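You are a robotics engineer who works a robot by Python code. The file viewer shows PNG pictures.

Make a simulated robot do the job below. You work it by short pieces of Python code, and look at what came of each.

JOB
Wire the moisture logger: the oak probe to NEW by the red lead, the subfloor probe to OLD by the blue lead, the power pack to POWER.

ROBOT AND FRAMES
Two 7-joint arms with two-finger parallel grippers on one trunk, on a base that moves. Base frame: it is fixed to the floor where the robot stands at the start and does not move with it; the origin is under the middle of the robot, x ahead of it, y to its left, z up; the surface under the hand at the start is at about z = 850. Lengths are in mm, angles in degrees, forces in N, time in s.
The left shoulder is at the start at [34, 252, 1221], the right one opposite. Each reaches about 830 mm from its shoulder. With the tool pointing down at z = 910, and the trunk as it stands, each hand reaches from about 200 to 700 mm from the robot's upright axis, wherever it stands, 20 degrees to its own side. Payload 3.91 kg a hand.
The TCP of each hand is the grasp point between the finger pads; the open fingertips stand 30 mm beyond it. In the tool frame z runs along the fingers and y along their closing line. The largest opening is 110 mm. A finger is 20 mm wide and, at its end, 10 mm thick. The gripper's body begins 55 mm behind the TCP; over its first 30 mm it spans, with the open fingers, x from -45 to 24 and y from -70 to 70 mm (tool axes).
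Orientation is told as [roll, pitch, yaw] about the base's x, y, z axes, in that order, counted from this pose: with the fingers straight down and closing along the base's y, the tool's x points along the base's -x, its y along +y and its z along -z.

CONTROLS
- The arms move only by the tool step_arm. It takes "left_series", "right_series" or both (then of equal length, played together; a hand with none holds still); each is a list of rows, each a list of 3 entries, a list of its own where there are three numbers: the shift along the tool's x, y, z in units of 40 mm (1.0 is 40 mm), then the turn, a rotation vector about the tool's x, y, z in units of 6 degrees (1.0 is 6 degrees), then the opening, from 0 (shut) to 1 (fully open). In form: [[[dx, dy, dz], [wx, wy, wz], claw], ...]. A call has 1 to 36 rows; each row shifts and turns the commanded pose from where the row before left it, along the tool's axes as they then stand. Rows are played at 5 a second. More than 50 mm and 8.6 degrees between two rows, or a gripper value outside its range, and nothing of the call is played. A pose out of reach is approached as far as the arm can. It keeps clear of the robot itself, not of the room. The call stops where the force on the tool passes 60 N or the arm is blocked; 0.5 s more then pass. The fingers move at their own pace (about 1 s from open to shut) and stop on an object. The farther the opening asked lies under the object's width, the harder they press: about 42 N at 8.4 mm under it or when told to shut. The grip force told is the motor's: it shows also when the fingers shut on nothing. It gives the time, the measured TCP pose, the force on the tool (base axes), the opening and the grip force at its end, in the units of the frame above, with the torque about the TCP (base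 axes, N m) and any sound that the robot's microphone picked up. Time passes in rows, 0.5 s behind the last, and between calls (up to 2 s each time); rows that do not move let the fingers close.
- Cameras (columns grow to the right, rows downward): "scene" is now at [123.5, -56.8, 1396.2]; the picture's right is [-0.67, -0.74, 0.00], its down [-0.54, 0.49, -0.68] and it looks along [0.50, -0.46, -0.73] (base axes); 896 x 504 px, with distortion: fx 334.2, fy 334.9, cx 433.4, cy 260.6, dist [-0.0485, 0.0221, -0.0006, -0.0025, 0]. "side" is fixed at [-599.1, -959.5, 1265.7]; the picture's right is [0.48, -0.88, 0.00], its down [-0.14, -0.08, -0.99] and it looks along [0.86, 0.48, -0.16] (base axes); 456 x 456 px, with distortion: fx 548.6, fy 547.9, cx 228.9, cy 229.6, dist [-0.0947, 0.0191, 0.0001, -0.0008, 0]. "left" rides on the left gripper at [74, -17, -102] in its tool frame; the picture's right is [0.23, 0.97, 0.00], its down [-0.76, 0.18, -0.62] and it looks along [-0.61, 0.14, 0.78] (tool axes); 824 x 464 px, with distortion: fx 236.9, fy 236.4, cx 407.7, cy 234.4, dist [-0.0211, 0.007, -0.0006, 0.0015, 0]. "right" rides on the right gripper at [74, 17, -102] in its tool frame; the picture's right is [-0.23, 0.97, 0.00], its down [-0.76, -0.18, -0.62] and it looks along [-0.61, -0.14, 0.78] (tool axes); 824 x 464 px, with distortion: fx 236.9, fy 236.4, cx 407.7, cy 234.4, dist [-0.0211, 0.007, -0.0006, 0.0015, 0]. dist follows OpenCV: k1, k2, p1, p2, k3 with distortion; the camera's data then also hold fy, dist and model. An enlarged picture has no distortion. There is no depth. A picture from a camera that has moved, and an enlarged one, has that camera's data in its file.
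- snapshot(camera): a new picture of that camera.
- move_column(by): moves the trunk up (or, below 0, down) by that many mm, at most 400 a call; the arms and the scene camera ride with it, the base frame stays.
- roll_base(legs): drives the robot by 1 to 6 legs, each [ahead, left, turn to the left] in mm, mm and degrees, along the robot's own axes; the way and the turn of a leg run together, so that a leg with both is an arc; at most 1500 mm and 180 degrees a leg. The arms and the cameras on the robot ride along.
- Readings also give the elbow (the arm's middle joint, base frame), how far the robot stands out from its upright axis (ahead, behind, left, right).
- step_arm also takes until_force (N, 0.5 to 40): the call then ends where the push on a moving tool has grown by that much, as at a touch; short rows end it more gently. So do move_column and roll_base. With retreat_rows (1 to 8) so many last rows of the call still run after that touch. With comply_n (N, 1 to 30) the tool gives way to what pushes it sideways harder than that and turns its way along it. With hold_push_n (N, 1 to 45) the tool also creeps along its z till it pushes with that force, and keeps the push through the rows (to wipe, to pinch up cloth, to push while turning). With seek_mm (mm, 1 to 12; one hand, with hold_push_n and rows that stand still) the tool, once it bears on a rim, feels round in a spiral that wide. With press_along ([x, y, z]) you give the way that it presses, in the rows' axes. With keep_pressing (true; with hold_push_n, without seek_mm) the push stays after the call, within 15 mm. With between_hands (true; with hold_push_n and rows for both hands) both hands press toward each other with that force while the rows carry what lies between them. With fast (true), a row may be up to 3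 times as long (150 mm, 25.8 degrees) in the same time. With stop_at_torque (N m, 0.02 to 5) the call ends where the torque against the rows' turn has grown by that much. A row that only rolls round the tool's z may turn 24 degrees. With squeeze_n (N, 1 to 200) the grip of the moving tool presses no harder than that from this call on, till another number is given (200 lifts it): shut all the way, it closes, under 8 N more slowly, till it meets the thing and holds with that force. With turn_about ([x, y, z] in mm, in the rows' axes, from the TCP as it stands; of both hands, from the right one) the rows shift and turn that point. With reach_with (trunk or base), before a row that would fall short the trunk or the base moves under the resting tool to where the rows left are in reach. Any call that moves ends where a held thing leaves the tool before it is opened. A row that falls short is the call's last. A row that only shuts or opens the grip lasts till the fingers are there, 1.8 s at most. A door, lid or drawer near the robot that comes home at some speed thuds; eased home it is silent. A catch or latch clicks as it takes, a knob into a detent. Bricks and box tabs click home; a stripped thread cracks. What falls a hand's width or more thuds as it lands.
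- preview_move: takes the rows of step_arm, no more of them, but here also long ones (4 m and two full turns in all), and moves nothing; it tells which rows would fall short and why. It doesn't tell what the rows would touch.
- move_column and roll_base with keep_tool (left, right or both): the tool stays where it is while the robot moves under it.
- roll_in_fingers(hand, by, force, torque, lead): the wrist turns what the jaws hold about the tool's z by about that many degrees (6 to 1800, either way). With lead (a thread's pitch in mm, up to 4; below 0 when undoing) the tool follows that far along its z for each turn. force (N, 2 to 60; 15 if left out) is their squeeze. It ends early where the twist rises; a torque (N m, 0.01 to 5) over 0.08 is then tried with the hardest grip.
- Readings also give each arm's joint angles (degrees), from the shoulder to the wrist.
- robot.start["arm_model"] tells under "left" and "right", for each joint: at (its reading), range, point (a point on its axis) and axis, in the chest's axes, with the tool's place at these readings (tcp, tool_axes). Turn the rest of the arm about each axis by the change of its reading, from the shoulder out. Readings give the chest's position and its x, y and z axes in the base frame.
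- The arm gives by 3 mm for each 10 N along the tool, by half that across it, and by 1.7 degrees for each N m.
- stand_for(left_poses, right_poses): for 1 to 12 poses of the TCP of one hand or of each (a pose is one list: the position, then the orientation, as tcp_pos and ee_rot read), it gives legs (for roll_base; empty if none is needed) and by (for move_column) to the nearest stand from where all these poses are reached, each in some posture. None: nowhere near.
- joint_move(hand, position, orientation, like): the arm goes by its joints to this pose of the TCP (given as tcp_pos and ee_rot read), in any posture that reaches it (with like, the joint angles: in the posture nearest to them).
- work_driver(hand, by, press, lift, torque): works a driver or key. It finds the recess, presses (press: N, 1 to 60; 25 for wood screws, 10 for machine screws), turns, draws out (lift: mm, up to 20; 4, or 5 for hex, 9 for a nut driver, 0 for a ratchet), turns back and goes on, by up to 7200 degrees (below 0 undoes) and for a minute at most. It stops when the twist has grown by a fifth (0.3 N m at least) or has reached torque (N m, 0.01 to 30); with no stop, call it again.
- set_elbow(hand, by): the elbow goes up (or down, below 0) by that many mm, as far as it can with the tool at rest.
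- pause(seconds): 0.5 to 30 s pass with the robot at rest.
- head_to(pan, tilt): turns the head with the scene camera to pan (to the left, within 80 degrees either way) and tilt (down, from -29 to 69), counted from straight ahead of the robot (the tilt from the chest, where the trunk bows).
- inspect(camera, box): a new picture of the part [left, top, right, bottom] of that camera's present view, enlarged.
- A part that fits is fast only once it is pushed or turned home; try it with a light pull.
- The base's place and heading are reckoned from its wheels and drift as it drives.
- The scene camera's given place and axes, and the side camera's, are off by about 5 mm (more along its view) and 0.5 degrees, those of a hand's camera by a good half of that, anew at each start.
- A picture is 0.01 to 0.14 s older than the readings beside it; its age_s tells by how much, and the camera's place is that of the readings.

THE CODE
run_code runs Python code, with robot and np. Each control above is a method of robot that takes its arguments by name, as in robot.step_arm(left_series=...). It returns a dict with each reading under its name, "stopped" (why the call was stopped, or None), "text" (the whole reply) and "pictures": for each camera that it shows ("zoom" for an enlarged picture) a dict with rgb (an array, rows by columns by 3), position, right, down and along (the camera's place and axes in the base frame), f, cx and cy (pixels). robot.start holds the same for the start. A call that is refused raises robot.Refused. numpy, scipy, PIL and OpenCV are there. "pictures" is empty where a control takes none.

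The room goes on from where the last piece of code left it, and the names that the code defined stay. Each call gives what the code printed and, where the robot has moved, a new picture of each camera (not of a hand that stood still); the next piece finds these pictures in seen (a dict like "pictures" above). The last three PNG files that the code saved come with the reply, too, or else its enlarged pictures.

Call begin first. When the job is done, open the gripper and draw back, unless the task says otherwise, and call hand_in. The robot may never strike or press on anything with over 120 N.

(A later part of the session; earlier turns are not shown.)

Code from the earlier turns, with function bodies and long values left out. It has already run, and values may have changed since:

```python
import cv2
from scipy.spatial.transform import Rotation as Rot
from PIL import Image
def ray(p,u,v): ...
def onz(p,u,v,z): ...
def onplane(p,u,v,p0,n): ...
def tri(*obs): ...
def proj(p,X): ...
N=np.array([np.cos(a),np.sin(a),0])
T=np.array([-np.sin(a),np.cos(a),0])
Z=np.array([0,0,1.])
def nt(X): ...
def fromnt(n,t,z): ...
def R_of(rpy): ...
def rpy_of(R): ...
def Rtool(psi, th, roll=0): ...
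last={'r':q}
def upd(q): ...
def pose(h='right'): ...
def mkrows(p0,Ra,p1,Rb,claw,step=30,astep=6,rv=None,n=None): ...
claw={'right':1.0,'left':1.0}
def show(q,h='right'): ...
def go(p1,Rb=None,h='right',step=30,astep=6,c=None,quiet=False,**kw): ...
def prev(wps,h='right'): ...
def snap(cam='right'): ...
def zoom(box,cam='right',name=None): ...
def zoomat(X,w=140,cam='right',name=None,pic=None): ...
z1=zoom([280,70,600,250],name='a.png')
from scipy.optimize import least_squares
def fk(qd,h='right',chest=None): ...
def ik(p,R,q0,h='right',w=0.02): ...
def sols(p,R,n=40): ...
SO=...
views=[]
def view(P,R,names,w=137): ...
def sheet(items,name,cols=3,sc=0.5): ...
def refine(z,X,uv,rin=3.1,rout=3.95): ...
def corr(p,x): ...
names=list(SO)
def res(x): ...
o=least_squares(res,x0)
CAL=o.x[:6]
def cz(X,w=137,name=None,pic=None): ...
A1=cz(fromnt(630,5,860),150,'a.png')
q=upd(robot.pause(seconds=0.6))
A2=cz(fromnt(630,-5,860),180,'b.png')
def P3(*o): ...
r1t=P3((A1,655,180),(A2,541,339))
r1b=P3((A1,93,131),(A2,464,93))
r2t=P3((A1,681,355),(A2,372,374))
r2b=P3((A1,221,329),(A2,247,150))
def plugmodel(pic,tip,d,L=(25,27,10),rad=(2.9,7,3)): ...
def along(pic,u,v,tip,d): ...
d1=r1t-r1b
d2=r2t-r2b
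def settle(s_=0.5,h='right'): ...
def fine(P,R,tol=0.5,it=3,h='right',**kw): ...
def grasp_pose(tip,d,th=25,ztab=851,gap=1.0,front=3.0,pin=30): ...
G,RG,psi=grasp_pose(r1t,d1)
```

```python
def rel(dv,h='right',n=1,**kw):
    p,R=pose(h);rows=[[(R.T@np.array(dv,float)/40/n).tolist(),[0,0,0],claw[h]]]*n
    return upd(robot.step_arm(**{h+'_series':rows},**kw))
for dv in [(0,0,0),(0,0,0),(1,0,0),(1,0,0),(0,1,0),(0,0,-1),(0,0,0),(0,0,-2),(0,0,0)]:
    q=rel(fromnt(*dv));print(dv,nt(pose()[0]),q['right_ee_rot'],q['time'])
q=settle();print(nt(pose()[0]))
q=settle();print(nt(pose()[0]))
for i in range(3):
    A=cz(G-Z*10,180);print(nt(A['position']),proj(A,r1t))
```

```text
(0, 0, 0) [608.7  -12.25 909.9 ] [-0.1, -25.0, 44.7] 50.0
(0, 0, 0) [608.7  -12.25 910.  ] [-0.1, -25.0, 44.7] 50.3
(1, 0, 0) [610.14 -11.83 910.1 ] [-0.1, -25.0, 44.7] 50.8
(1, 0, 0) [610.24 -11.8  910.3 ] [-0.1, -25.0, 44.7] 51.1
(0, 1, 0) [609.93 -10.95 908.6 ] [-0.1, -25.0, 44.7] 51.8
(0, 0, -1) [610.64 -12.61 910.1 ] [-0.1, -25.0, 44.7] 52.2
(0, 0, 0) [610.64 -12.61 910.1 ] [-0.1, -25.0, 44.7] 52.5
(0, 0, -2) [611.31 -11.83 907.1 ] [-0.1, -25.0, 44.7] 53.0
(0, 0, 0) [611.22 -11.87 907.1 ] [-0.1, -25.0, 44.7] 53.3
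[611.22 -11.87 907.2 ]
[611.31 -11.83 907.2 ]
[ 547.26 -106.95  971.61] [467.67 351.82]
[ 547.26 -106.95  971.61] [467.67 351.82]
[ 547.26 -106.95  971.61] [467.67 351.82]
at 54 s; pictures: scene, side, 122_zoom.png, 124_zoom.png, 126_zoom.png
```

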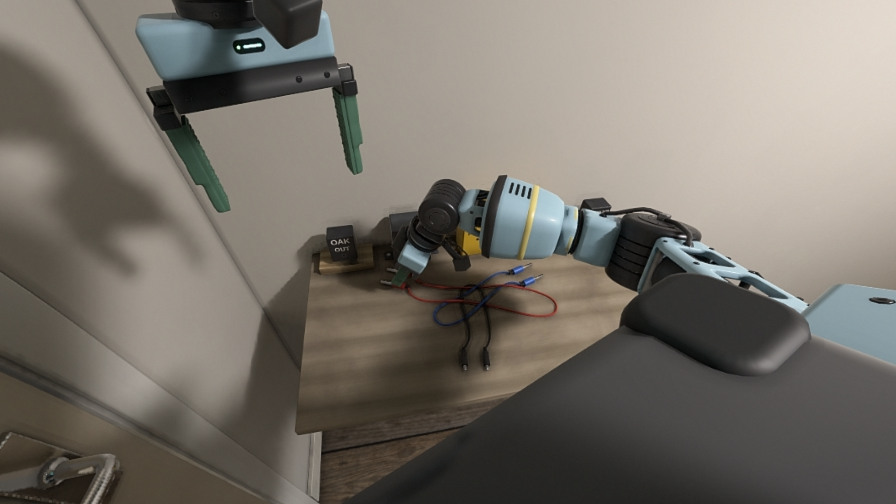

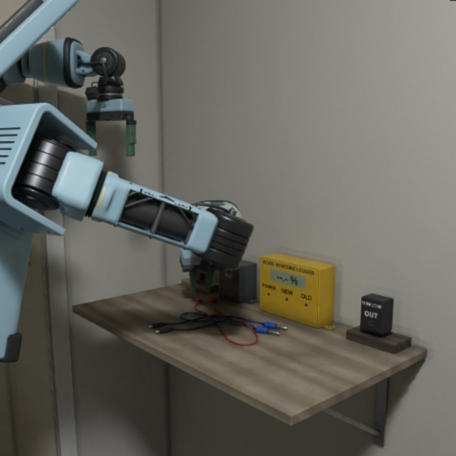

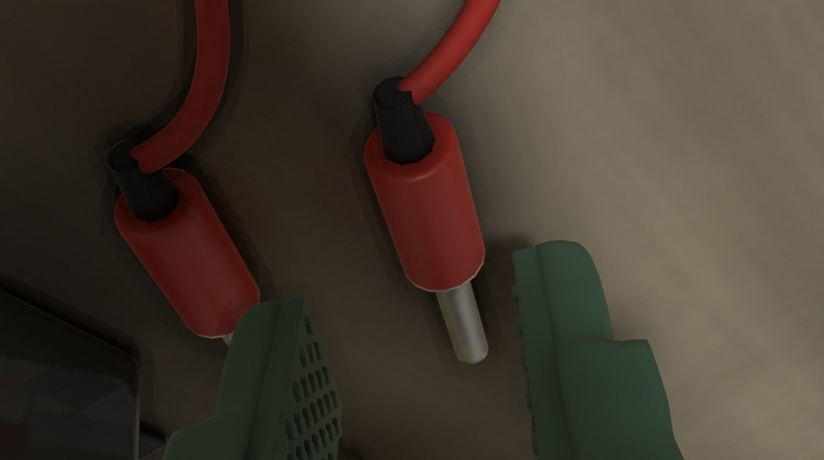

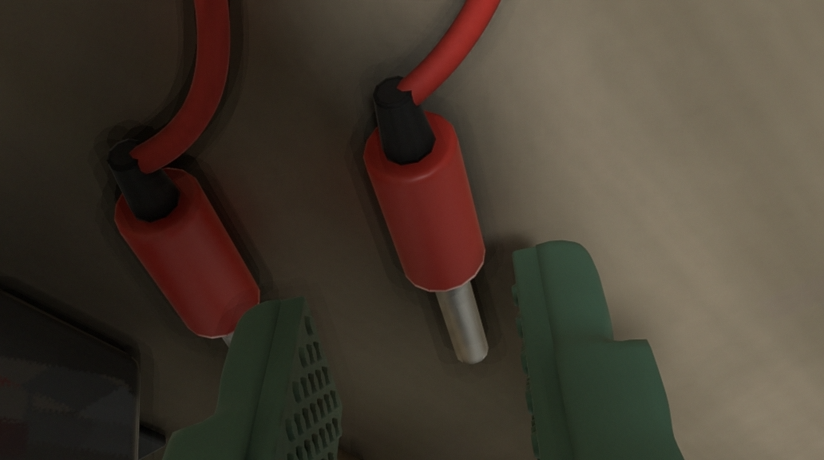

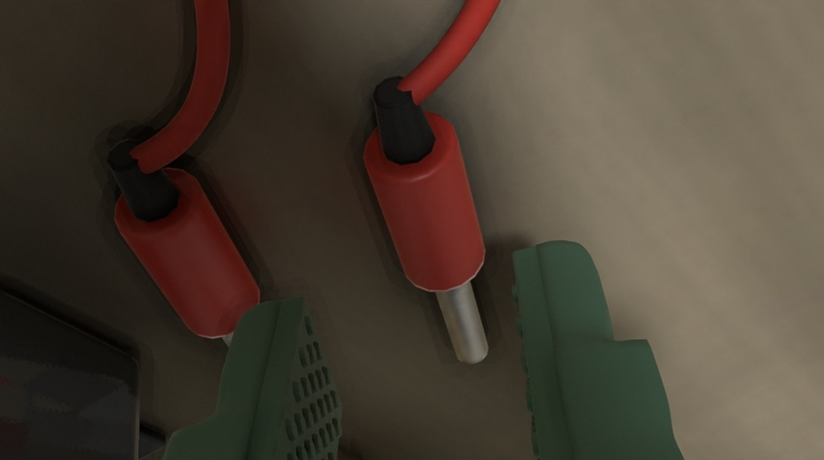

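```python
est={'right':[fromnt(610.9,-11.8,907.1),pose()[1]]}
def _filter(h,P,R,q,g=0.3):
    p,Rm=pose(h)
    if q['stopped'] or np.linalg.norm(p-P)>4: est[h]=[p,Rm];return
    rv=Rot.from_matrix(Rm@R.T).as_rotvec()
    est[h]=[P+g*(p-P),Rot.from_rotvec(rv*0.6).as_matrix()@R]
def mv(P=None,R=None,h='right',step=30,astep=6,c=None,quiet=False,hold=0,**kw):
    p0,Ra=est[h]
    P=p0.copy() if P is None else np.array(P,float)
    R=Ra if R is None else R
    if c is not None: claw[h]=c
    rows=mkrows(p0,Ra,P,R,claw[h],step,astep)+[[[0,0,0],[0,0,0],float(claw[h])]]*hold
    while rows:
        q=upd(robot.step_arm(**{h+'_series':rows[:36]},**kw));rows=rows[36:]
        if q['stopped']:break
    _filter(h,P,R,q)
    if not quiet or q['stopped']: show(q,h);print('   est',nt(est[h][0]),'torque',nt(q[h+'_torque']))
    return q
def dm(dn=0,dt=0,dz=0,h='right',**kw): return mv(est[h][0]+fromnt(dn,dt,dz),h=h,**kw)
mv(G+Z*8,RG,step=5,until_force=4)
if not last['r']['stopped']: mv(G-Z*5,RG,step=1,until_force=3)
A4=cz(G-Z*20,150,'a.png')
```

```text
t 55.5 stop None | ntz [611.56 -11.64 892.1 ] rot [0.0, -25.0, 45.0] F(ntz) [-0.32  1.16 -0.6 ] w 28.0 g 0.0 
   q [74.5, 42.8, -67.8, 88.5, 68.3, -63.4, -3.8] elbow [ 404.03 -341.4  1084.2 ]
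    ["right joints allow a turn about the tool's z of: [230.0, -170.0]"]
   est [610.18 -11.57 891.62] torque [-0.01 -0.   -0.02]
t 58.7 stop stopped in row 13 (right hand): the force on the tool changed by as much as was asked; the commanded pose now lies on the row's line, as far along as the tool got | ntz [608.64 -11.21 882.  ] rot [-0.1, -25.0, 44.7] F(ntz) [ 0.38 -1.03  0.9 ] w 27.9 g 0.1 
   q [73.6, 42.4, -68.0, 87.8, 67.7, -62.4, -4.1] elbow [ 403.56 -339.23 1078.7 ]
    ["right joints allow a turn about the tool's z of: [230.0, -170.0]", "stopped in row 13 (right hand): the force on the tool changed by as much as was asked; the commanded pose now lies on the row's line, as far along as the tool got"]
   est [608.64 -11.21 882.  ] torque [ 0.01  0.   -0.03]
at 59 s; pictures: scene, right, side, a.png
```

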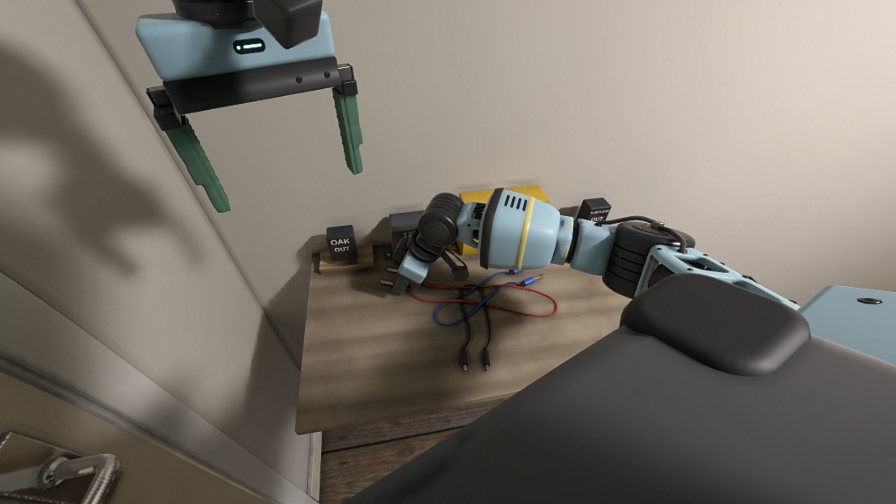

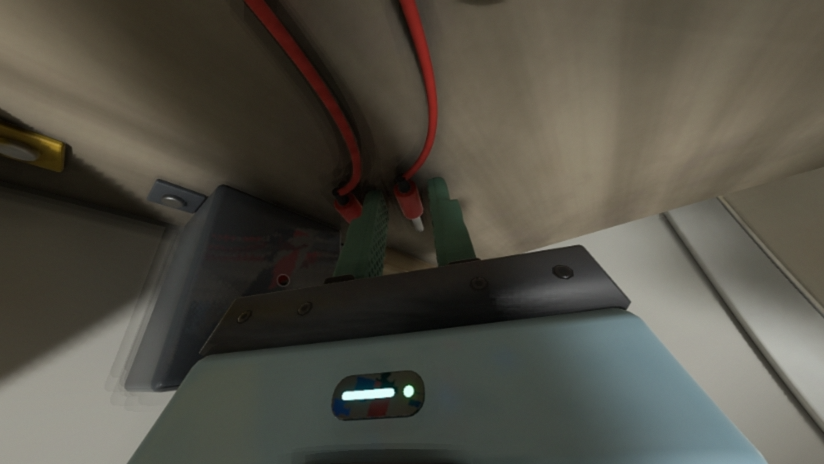

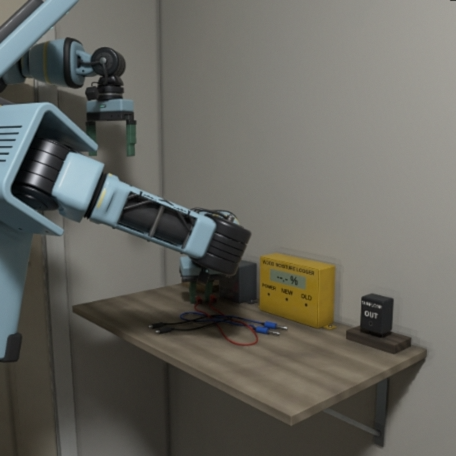

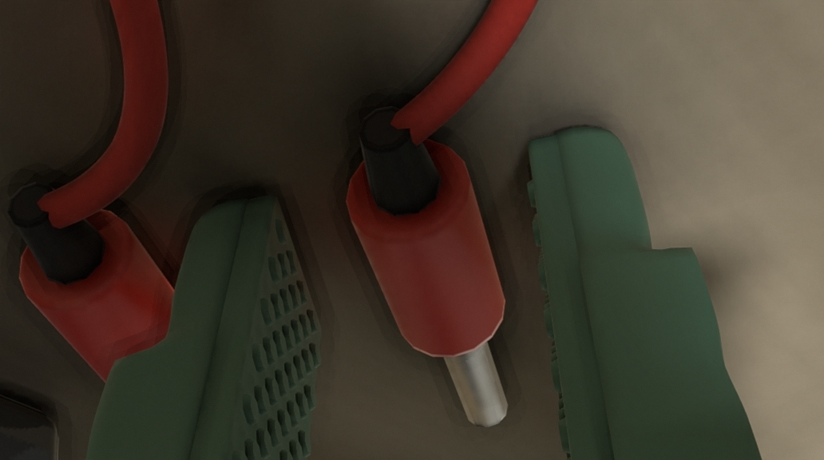

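```python
q=last['r'];pm,Rm=pose()
for x in (10,-10):
    for y in (14,-14): print(x,y,proj(A4,pm+Rm@np.array([x,y,30])))
est['right'][0]=fromnt(609.4,-11.4,882.0)
dm(0,0,0.7,quiet=True)
mv(c=0.0,hold=4)
A5=cz(G-Z*20,137,'a.png')
```

```text
10 14 [543.54 122.97]
10 -14 [303.09 174.11]
-10 14 [570.99 272.52]
-10 -14 [348.26 316.1 ]
t 60.4 stop None | ntz [608.51 -11.15 882.1 ] rot [-0.1, -25.0, 44.3] F(ntz) [-0.03  0.09  1.4 ] w 12.6 g 41.4 
   q [73.5, 42.4, -68.0, 88.0, 67.4, -62.4, -3.3] elbow [ 403.56 -339.23 1078.7 ]
    ["right joints allow a turn about the tool's z of: [230.0, -170.0]"]
   est [608.97 -11.28 882.37] torque [0.03 0.01 0.02]
at 60 s; pictures: scene, right, side, a.png
```

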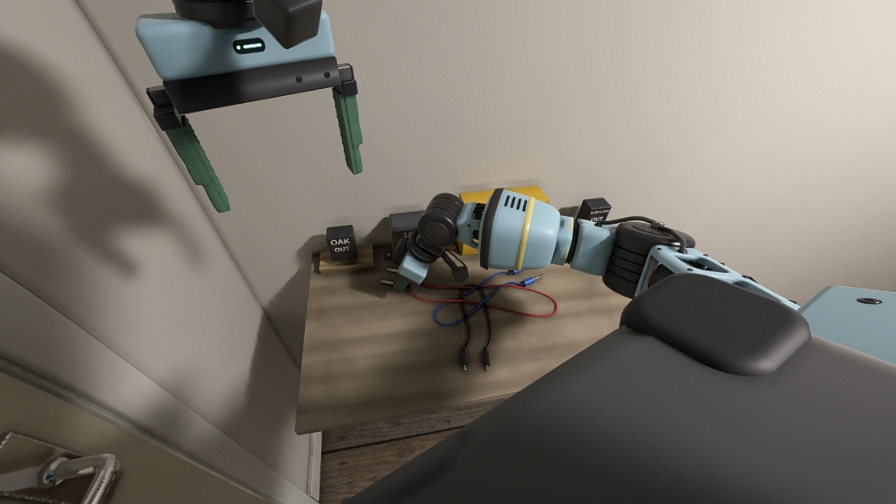

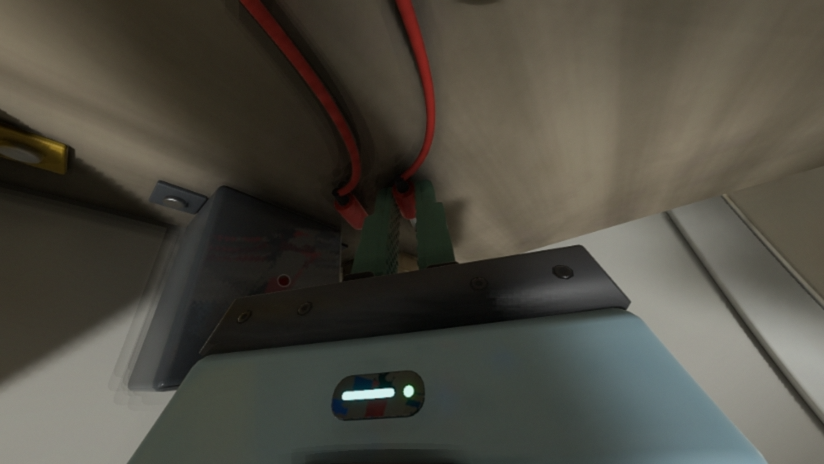

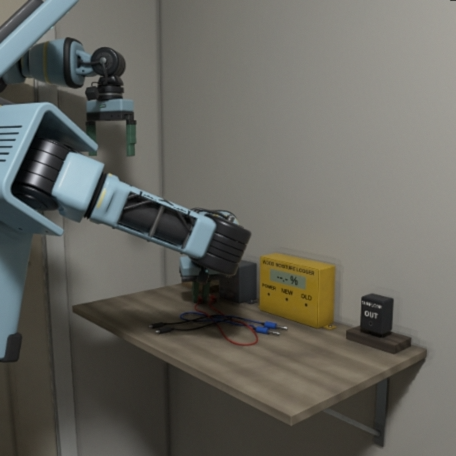

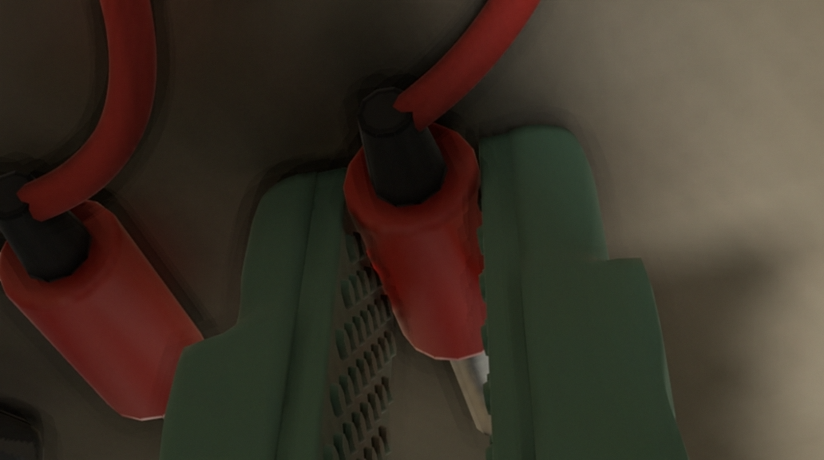

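```python
Pg,Rg=est['right']
tip0=r1t.copy();tip0[2]=858.2
TIP=Rg.T@(tip0-Pg);print(TIP)
TIP[1]=0
Ri=Rtool(0,25)
def tcp_for(tip,R): return tip-R@TIP
dm(-8,0,35,step=6,until_force=6)
if not last['r']['stopped']: mv(fromnt(590,45,922),Rtool(30,25),step=8,astep=4,until_force=6)
if not last['r']['stopped']: mv(tcp_for(SO['OAK']-N*25,Ri),Ri,step=8,astep=4,until_force=6)
B1=cz(SO['OAK']-N*20,137,'a.png')
Dz=zoomat(SO['OAK']-N*25,76,'side','c.png')
```

```text
[-39.43  -0.37  45.06]
t 62.4 stop None | ntz [602.55 -11.72 916.5 ] rot [-0.1, -25.1, 44.4] F(ntz) [-0.65 -0.56  0.4 ] w 12.6 g 41.9 
   q [75.6, 44.3, -66.5, 92.9, 68.3, -66.4, -0.7] elbow [ 405.93 -347.2  1092.3 ]
    ["right joints allow a turn about the tool's z of: [230.0, -170.0]"]
   est [601.45 -11.42 917.11] torque [-0.02  0.02  0.01]
t 65.1 stop None | ntz [590.07  45.67 922.9 ] rot [0.2, -24.9, 9.8] F(ntz) [ 0.08  0.67 -0.1 ] w 12.6 g 42.3 
   q [76.0, 33.1, -67.8, 94.9, 47.0, -78.3, 46.5] elbow [ 418.45 -285.71 1076.4 ]
    ["right joints allow a turn about the tool's z of: [180.0, -240.0]"]
   est [590.02  45.2  922.27] torque [-0.02  0.03 -0.03]
t 68.2 stop None | ntz [601.29 108.39 925.4 ] rot [-0.1, -25.1, -19.8] F(ntz) [-0.43  0.59 -0.4 ] w 12.6 g 42.4 
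   q [78.5, 15.3, -66.9, 78.3, 35.8, -90.9, 73.4] elbow [ 417.43 -179.98 1071.1 ]
    ["right joints allow a turn about the tool's z of: [140.0, -260.0]"]
   est [600.97 108.97 925.6 ] torque [-0.02  0.   -0.02]
at 68 s; pictures: scene, right, side, a.png, c.png
```

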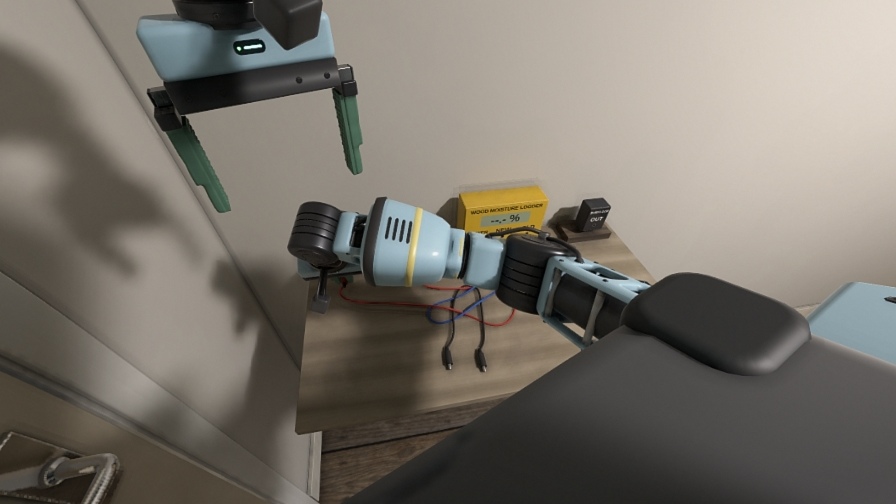

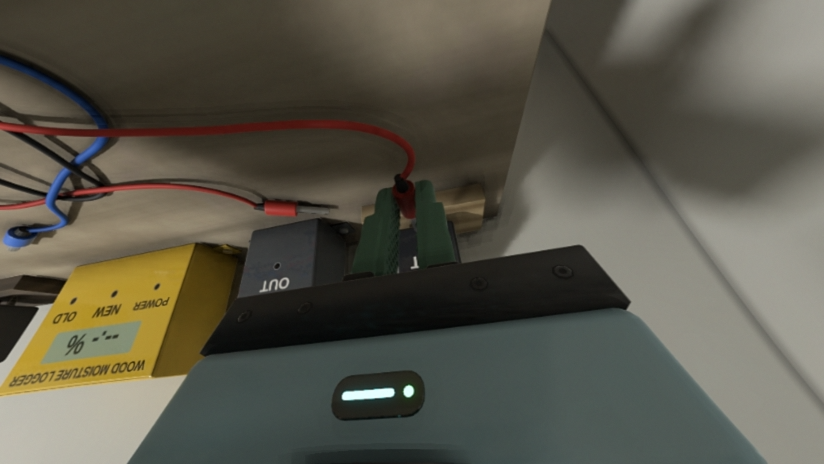

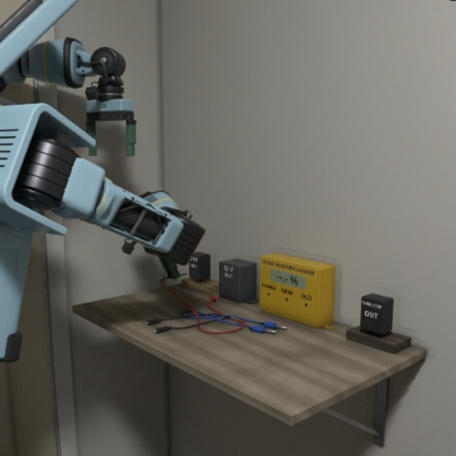

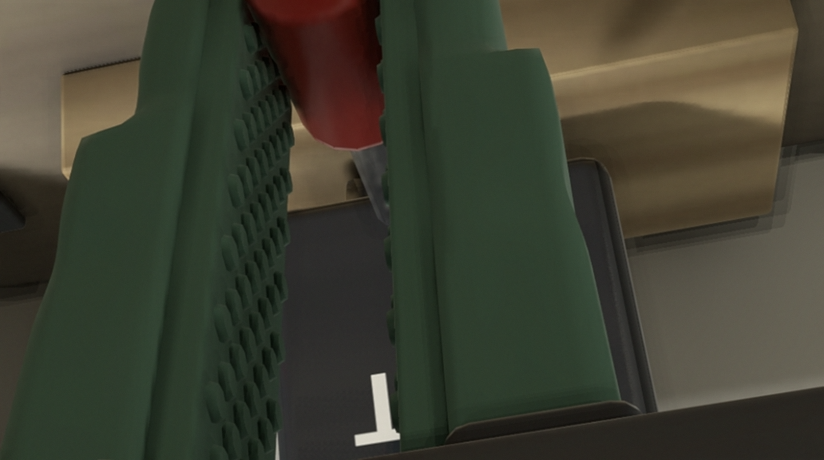

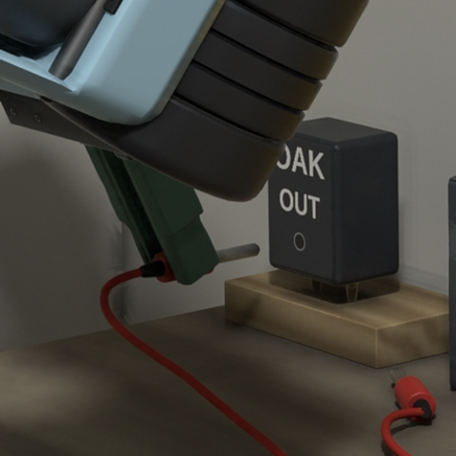

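```python
def big(z,box,k=3,name='c.png'):
    l,t,r_,b=box;im=cv2.resize(z['rgb'][t:b,l:r_],None,fx=k,fy=k,interpolation=cv2.INTER_CUBIC)
    im=(255*(im/255.)**0.6).astype(np.uint8);Image.fromarray(im).save(name)
big(Dz,(130,200,330,300),4)
P,R=est['right'];tip=P+R@TIP
print('side: socket',proj(Dz,SO['OAK']),'tip',proj(Dz,tip),'pin base',proj(Dz,tip-30*N),'relief end',proj(Dz,tip-66*N))
print('per mm n,t,z',[proj(Dz,tip+e)-proj(Dz,tip) for e in (N,T,Z)])
pm,Rm=pose();tipm=pm+Rm@TIP
Image.fromarray(plugmodel(B1,tipm,N,L=(30,26,10))).save('a.png')
print(proj(B1,SO['OAK']))
```

```text
side: socket [275.56 223.12] tip [233.6  231.38] pin base [181.44 241.43] relief end [117.06 253.83]
per mm n,t,z [array([ 1.72, -0.33]), array([-1.27, -0.38]), array([-0.03, -2.07])]
[433.7 278.3]
at 68 s; pictures: c.png, a.png
```

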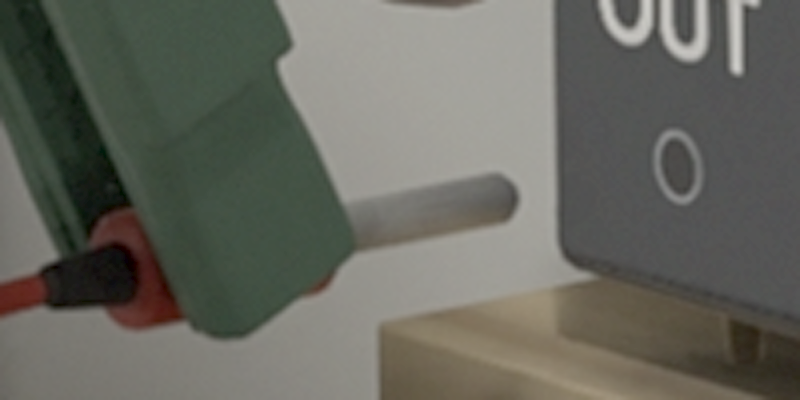

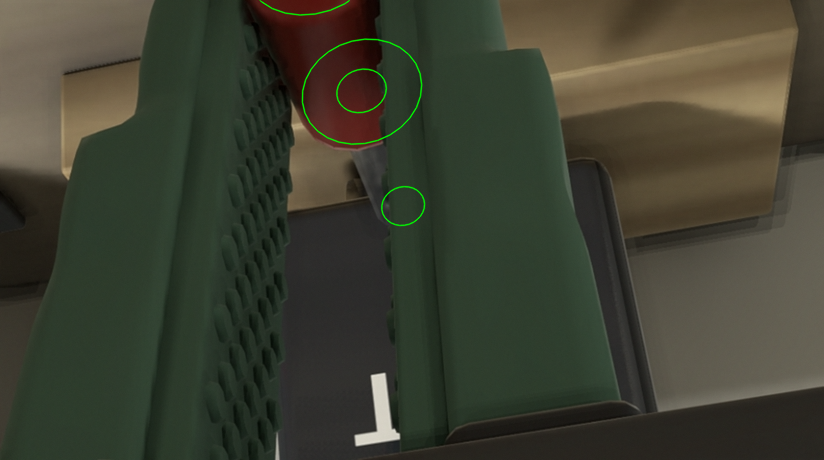

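```python
TIP[1]=-0.8
mv(tcp_for(SO['OAK']-N*4+Z*(-0.3),Ri),Ri,step=5,until_force=3)
Dz=zoomat(SO['OAK']-N*15,76,'side');big(Dz,(160,190,360,290),4,'b.png')
mv(tcp_for(SO['OAK']+N*6+Z*(-0.3),Ri),Ri,step=1,until_force=4)
P,R=est['right'];print('tip rel',nt(P+R@TIP-SO['OAK']))
Dz=zoomat(SO['OAK']-N*15,76,'side');big(Dz,(160,190,360,290),4,'c.png')
```

```text
t 69.8 stop None | ntz [621.93 110.16 924.1 ] rot [-0.1, -25.0, -19.7] F(ntz) [ 0.46 -0.68 -0.5 ] w 12.6 g 42.7 
   q [80.5, 14.2, -67.6, 72.6, 37.2, -87.7, 70.8] elbow [ 421.84 -175.72 1081.5 ]
    ["right joints allow a turn about the tool's z of: [140.0, -260.0]"]
   est [621.86 110.06 925.  ] torque [-0.01  0.02 -0.01]
t 72.0 stop None | ntz [630.75 110.49 925.2 ] rot [0.1, -25.0, -20.2] F(ntz) [-0.49  0.46 -0.6 ] w 12.6 g 42.3 
   q [81.0, 13.5, -67.2, 70.1, 37.3, -86.7, 69.7] elbow [ 420.82 -168.53 1081.6 ]
    ["right joints allow a turn about the tool's z of: [140.0, -260.0]"]
   est [631.51 110.16 925.33] torque [-0.    0.04  0.07]
tip rel [ 5.67  0.07 -0.36]
at 72 s; pictures: scene, right, side, b.png, c.png
```

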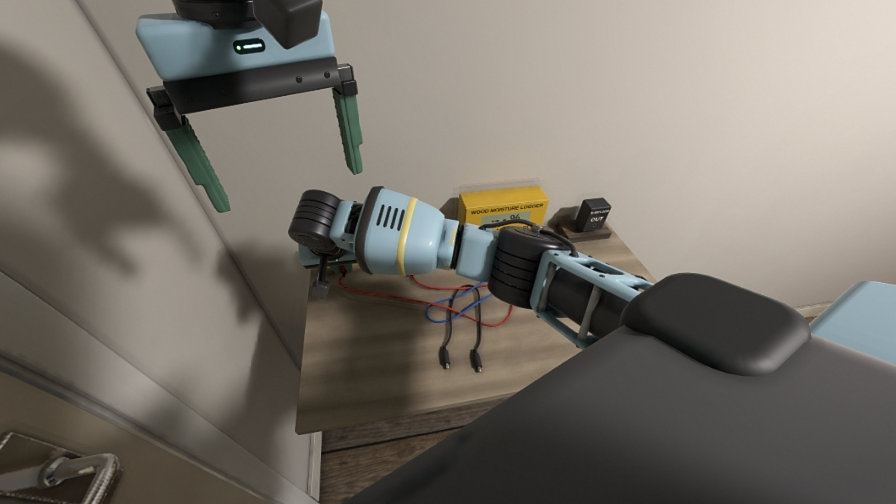

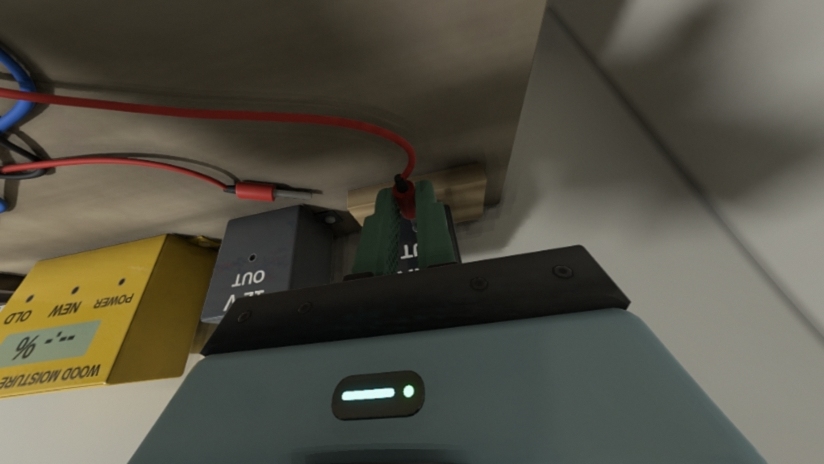

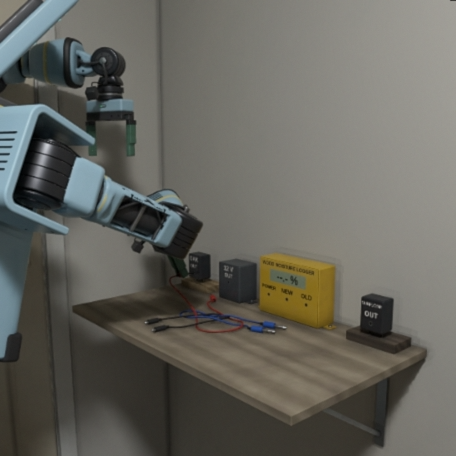

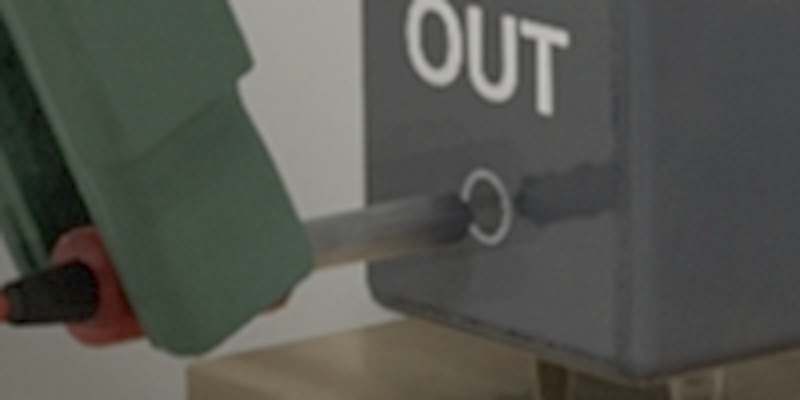

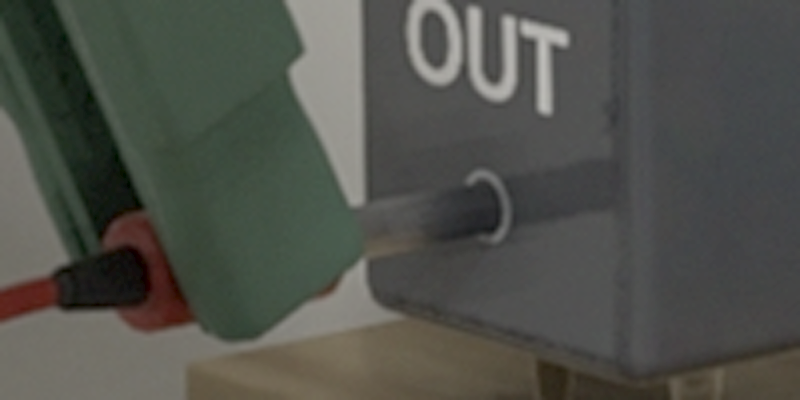

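```python
def push(name,upto,stepmm=3,fmax=15,log=True):
    while True:
        P,R=est['right'];dep=(P+R@TIP-SO[name])@N
        if dep>=upto-0.2: break
        q=dm(min(stepmm,upto-dep),0,0,step=1,hold=2,quiet=True,until_force=fmax)
        P,R=est['right'];F=nt(q['right_contact_force'])
        snd=[l for l in q['text'].split('\n') if 'sound' in l.lower() or 'click' in l.lower() or 'heard' in l.lower()]
        print('tip',nt(P+R@TIP-SO[name]),'F',F,'w',q['right_width'],snd)
        if q['stopped'] or F[0]<-fmax or np.hypot(F[1],F[2])>8: break
    return q
q=push('OAK',33,3,14)
Dz=zoomat(SO['OAK']-N*15,76,'side');big(Dz,(160,190,360,290),4,'c.png')
B2=cz(SO['OAK']-N*15,137,'a.png')
```

```text
tip [ 8.47  0.07 -0.45] F [0.03 1.39 0.  ] w 12.6 []
tip [11.16  0.31 -0.88] F [-1.13  3.1  -0.4 ] w 12.6 []
tip [13.94  0.36 -0.92] F [-4.67  2.02 -0.6 ] w 12.6 []
tip [16.59  0.53 -0.92] F [-2.09  2.54 -1.3 ] w 12.6 []
tip [18.81  0.69 -0.93] F [-3.5   3.19 -2.  ] w 12.6 []
tip [21.1   0.51 -1.08] F [-7.51  1.63 -0.3 ] w 12.6 []
tip [23.01  0.92 -1.42] F [-11.91   0.56  -1.4 ] w 12.6 []
tip [25.92  1.11 -1.27] F [-8.42  0.34 -1.1 ] w 12.6 []
tip [28.79  1.19 -1.38] F [-9.49  1.23 -1.8 ] w 12.6 []
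tip [31.34  1.28 -1.32] F [-11.04   1.09  -1.4 ] w 12.6 ['heard: snap']
tip [32.2   1.48 -1.24] F [-15.31  -0.04  -1.  ] w 12.6 []
at 87 s; pictures: scene, right, side, c.png, a.png
```

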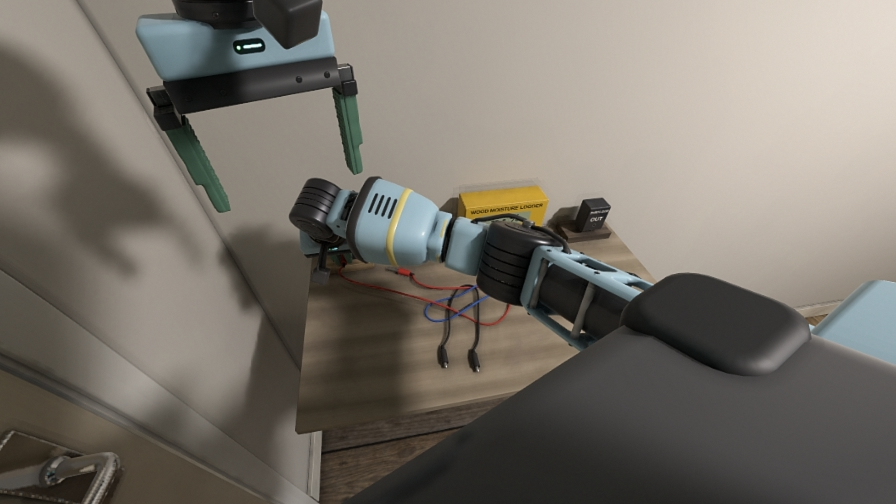

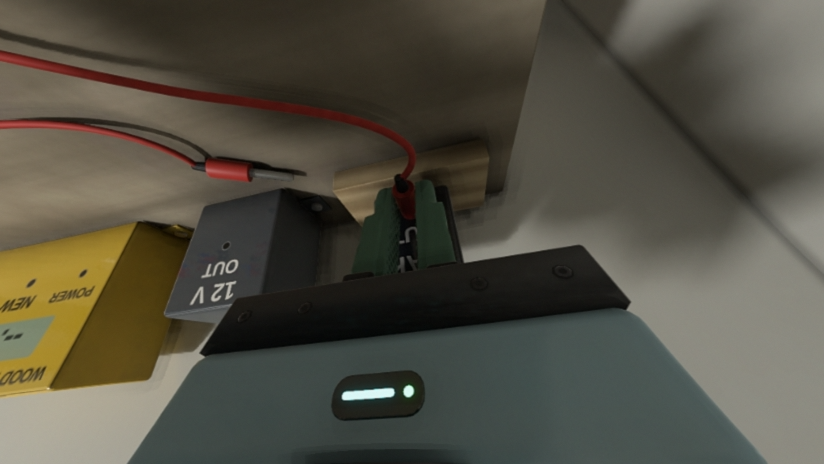

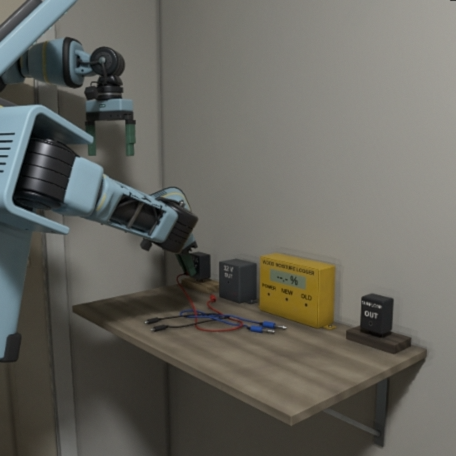

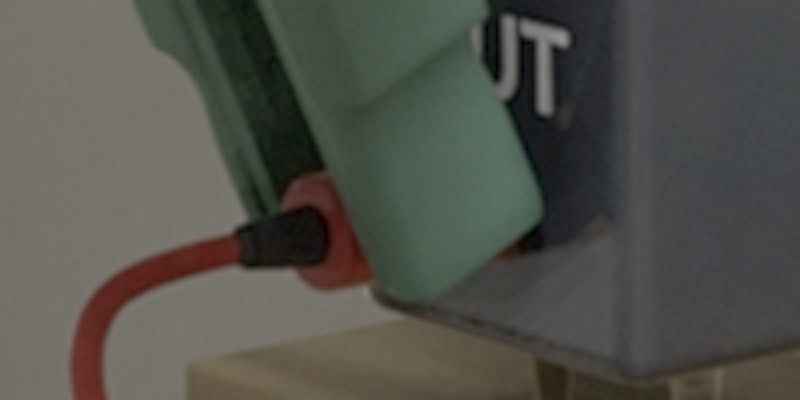

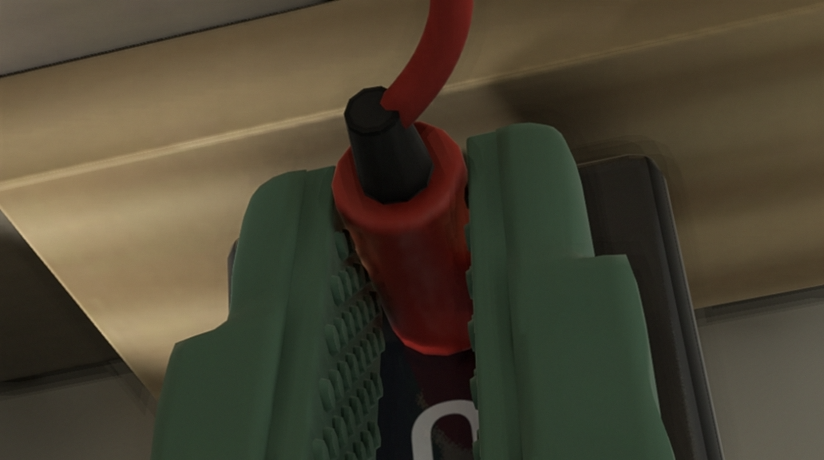

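```python
def Fm(s_=0.6):
    q=upd(robot.pause(seconds=s_));return nt(q['right_contact_force'])
def seat_check(name,pull=2.5):
    for i in range(3):
        if Fm()[0]<-19: break
        q=dm(0.7,0,0,quiet=True,hold=1);print('push',nt(pose()[0]),nt(q['right_contact_force']),[l for l in q['text'].split('\n') if 'heard' in l])
    for i in range(14):
        q=dm(-0.6,0,0,quiet=True,hold=2);F=nt(q['right_contact_force']);print('back',nt(pose()[0]),F,[l for l in q['text'].split('\n') if 'heard' in l])
        if F[0]>pull: break
    for i in range(8):
        q=dm(0.6,0,0,quiet=True,hold=2);F=nt(q['right_contact_force']);print('fwd',nt(pose()[0]),F,[l for l in q['text'].split('\n') if 'heard' in l])
        if F[0]<-4: break
seat_check('OAK',2.0)
```

```text
push [656.46 111.76 925.3 ] [-14.17   0.06  -0.5 ] []
push [656.46 111.76 925.3 ] [-16.98  -0.43   0.7 ] []
push [656.56 111.8  925.3 ] [-16.74   0.08  -0.2 ] []
back [656.56 111.8  925.3 ] [-16.89  -0.08   0.3 ] []
back [656.46 111.76 925.2 ] [-14.81  -0.82   1.1 ] []
back [656.46 111.76 925.2 ] [-14.51   0.68   0.8 ] []
back [656.46 111.76 925.2 ] [-11.95   0.97  -1.5 ] []
back [656.46 111.76 925.2 ] [-13.48   0.2   -1.2 ] []
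back [656.46 111.76 925.2 ] [-12.95   0.5   -0.1 ] []
back [656.46 111.76 925.2 ] [-10.52   1.71  -1.6 ] []
back [656.46 111.76 925.2 ] [-10.35   1.24  -0.8 ] []
back [656.46 111.76 925.1 ] [-8.47  0.75 -1.1 ] []
back [656.46 111.76 925.1 ] [-9.18  1.24 -2.1 ] []
back [656.4  111.64 925.  ] [-4.44  2.85 -1.6 ] []
back [656.4  111.64 925.  ] [-5.96  2.62 -1.1 ] []
back [656.31 111.6  924.9 ] [-4.06  3.84 -2.5 ] []
back [656.31 111.6  924.9 ] [-3.08  2.6  -2.5 ] []
fwd [656.31 111.6  924.9 ] [-2.29  2.78 -1.9 ] []
fwd [656.31 111.6  924.9 ] [-6.09  3.   -1.3 ] []
at 102 s; pictures: scene, side
```

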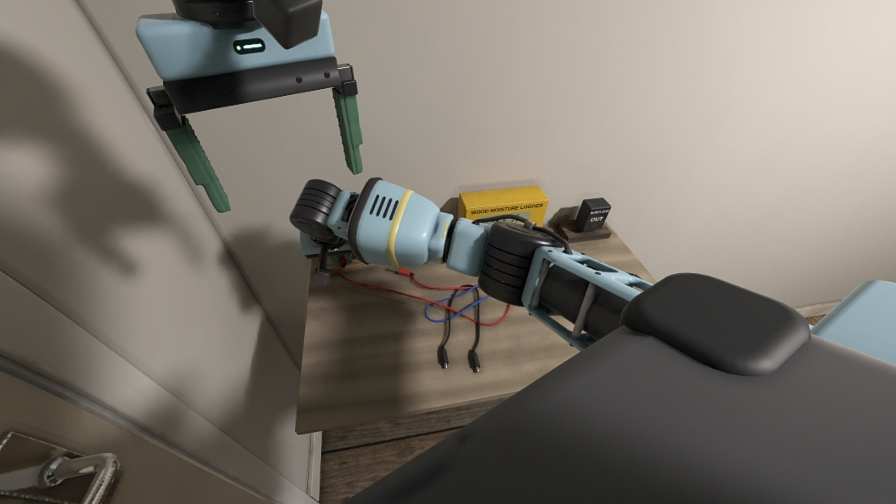

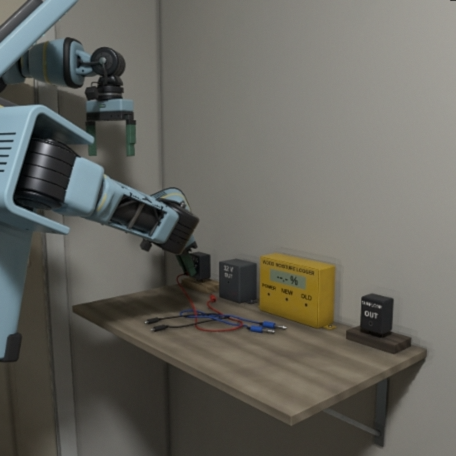

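```python
def heard(q): return [l for l in q['text'].split('\n') if 'heard' in l]
def pulltest(pull=3.0):
    for i in range(14):
        F=Fm(0.5)
        print('  pull',nt(pose()[0]),F)
        if F[0]>pull: break
        st=float(np.clip((pull+0.5-F[0])/3.0,0.6,2.5))
        q=dm(-st,0,0,quiet=True)
        if heard(q):print(heard(q))
    for i in range(8):
        q=dm(1.2,0,0,quiet=True);F=Fm(0.5);print('  fwd',nt(pose()[0]),F,heard(q))
        if F[0]<-2: break
def release(open_mm=26,back=35,up=15):
    q=mv(c=open_mm/110,hold=3,quiet=True)
    settle();est['right']=list(pose())
    q=dm(-back,0,up,step=5,until_force=4)
pulltest()
release()
Dz=zoomat(SO['OAK']-N*15,76,'side');big(Dz,(130,170,370,300),4,'c.png')
B2=cz(SO['OAK']-N*15,137,'a.png')
```

```text
pull [656.31 111.6  924.9 ] [-5.32  2.64 -2.  ]
  pull [656.18 111.66 924.7 ] [-1.32  2.18 -0.2 ]
  pull [656.54 111.26 924.6 ] [ 2.49  3.67 -1.7 ]
  pull [656.45 111.23 924.5 ] [ 4.66  3.29 -1.4 ]
  fwd [656.45 111.23 924.6 ] [ 3.18  4.14 -1.7 ] []
  fwd [656.48 111.13 924.7 ] [ 0.98  3.44 -2.2 ] []
  fwd [656.54 111.26 924.7 ] [-1.14  2.25 -0.6 ] []
  fwd [656.64 111.29 924.9 ] [-4.85  1.64 -1.6 ] []
t 112.6 stop None | ntz [624.79 109.6  937.8 ] rot [-0.1, -24.7, -19.8] F(ntz) [ 0.2  -0.25  1.3 ] w 25.5 g 0.0 
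   q [81.0, 13.9, -65.5, 72.9, 37.1, -89.8, 69.7] elbow [ 420.28 -171.71 1084.7 ]
    ["right joints allow a turn about the tool's z of: [140.0, -260.0]"]
   est [624.79 109.6  937.8 ] torque [-0.01  0.01 -0.03]
at 113 s; pictures: scene, right, side, c.png, a.png
```

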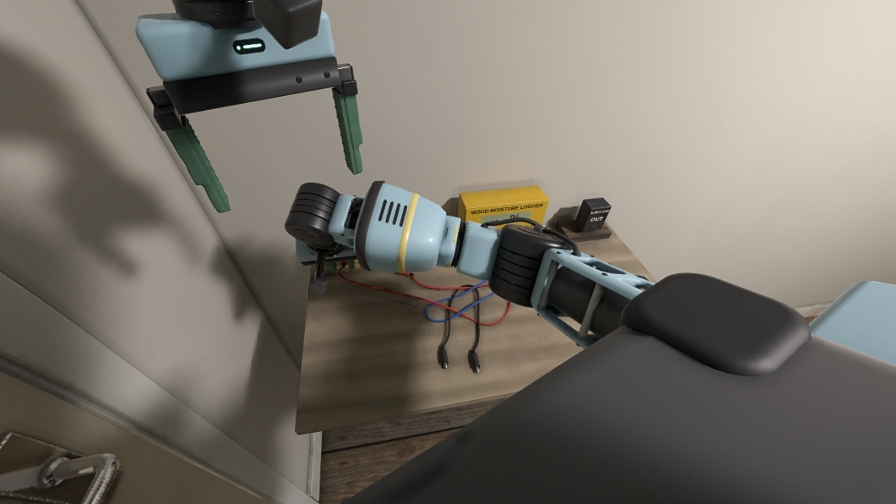

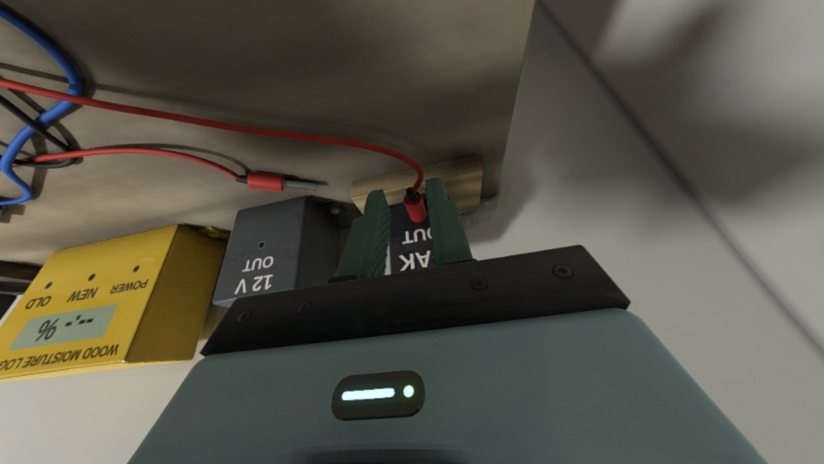

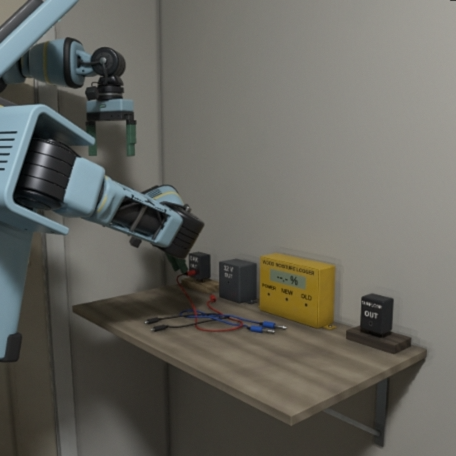

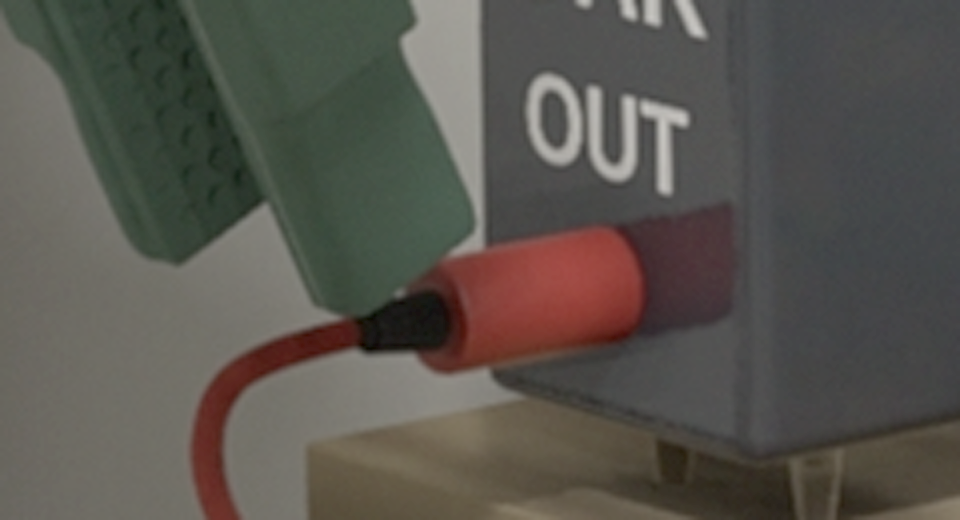

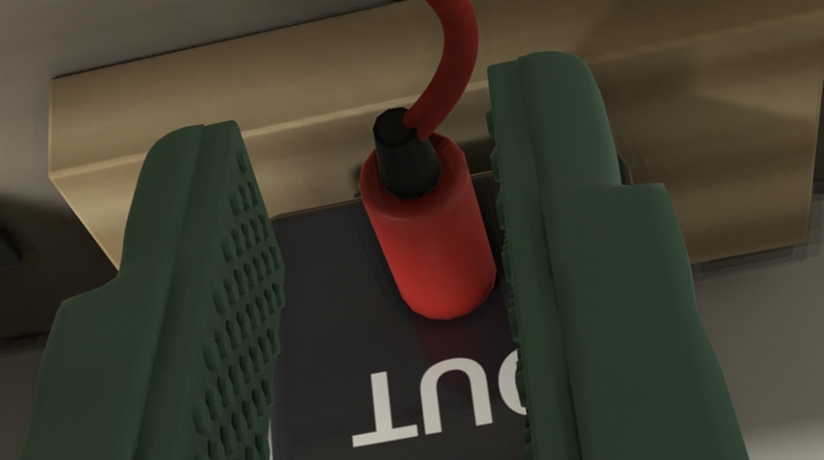

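```python
cp=[];cR=[]
for v in views:
    p,R=v['pose'];c=v['pic'];cp.append(R.T@(c['position']-p));cR.append(R.T@np.array([c['right'],c['down'],c['along']]).T)
cp=np.array(cp);print(cp.mean(0),cp.std(0));CP=cp.mean(0);U,_,Vt=np.linalg.svd(np.mean(cR,0));CR=U@Vt
def toolcam(z,x=None):
    o_=dict(z);o_['position']=CP.copy();o_['right'],o_['down'],o_['along']=CR.T
    return corr(o_,CAL if x is None else x)
fo=[(A4,(1,1,27.9),(531,138)),(A4,(1,-1,27.9),(277,196)),(A4,(-1,-1,27.9),(319,332)),
    (z1,(1,1,109.9),(553,247)),(z1,(-1,1,109.9),(553,312)),(z1,(1,-1,109.9),(113,340)),(z1,(-1,-1,109.9),(143,395)),
    (views[0]['z']['POWER'],(-1,1,109.9),(497,133)),(views[0]['z']['OLD'],(1,-1,109.9),(143,56)),(views[0]['z']['OLD'],(-1,-1,109.9),(216,191)),
    (B2,(1,1,25.5),(489,66)),(B2,(1,-1,25.5),(236,121)),(B2,(-1,-1,25.5),(284,265))]
def res2(x):
    r=list(res(x[:24])[:-6]*0.3/0.7)+list(x[:3]/3)+list(x[3:6]/0.4)
    hw,zt,dg=x[24:27]
    for z,(sx,sy,w),uv in fo:
        c=toolcam(z,x[:6]);X=np.array([sx*hw,sy*(w/2+dg),zt]);dep=(X-c['position'])@c['along']
        r+=list((proj(c,X)-uv)*dep/z['f']/0.3)
    return np.r_[r,(hw-9.5)/1,(zt-29.5)/1,dg/1]
o2=least_squares(res2,np.r_[o.x,9.5,29.5,0]);sd=np.sqrt(np.diag(np.linalg.inv(o2.jac.T@o2.jac)))
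print(o2.x[:6],sd[:6],o2.x[24:]);print((o2.fun[-29:-3]*0.3).reshape(-1,2).T, np.std(o2.fun[:52])*0.7)
for i,n_ in enumerate(names): print(n_,nt(o2.x[6+3*i:9+3*i]),sd[6+3*i:9+3*i])
dm(-20,0,40,quiet=True)
mv(fromnt(590,-20,990),Rtool(10,10),c=1.0)
```

```text
[  73.02   16.45 -102.29] [0.99 0.7  0.62]
[ 0.84 -1.28 -2.87 -0.43  0.02 -0.03] [0.53 0.76 0.6  0.2  0.18 0.08] [ 9.44 29.86  0.86]
[[-0.24 -0.05  0.28  0.17  0.14 -0.2  -0.08  0.02  0.11 -0.03  0.03 -0.02
  -0.  ]
 [ 0.5  -0.02 -0.49 -0.38  0.86 -0.32  0.17 -0.7   0.02 -0.12  0.18  0.04
   0.15]] 0.5576201415641532
POWER [ 682.63 -189.45  899.61] [0.57 0.5  0.78]
NEW [ 682.83 -249.22  899.51] [0.75 0.56 0.87]
OLD [ 683.57 -309.33  899.24] [0.54 0.5  0.77]
SUB [ 682.57 -484.44  900.05] [0.95 0.61 0.92]
12V [682.13 -39.57 899.49] [0.77 0.57 0.83]
OAK [680.35 110.28 899.98] [1.34 0.48 1.02]
t 115.0 stop None | ntz [591.8  -20.21 991.3 ] rot [0.0, -10.4, -10.5] F(ntz) [-0.09 -0.03  0.5 ] w 110.2 g 0.0 
   q [78.4, 34.0, -55.1, 93.6, 57.6, -102.3, 56.6] elbow [ 426.66 -291.88 1093.1 ]
    ["right joints allow a turn about the tool's z of: [120.0, -230.0]"]
   est [590.54 -20.06 990.39] torque [0.01 0.   0.  ]
at 115 s; pictures: scene, right, side
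```

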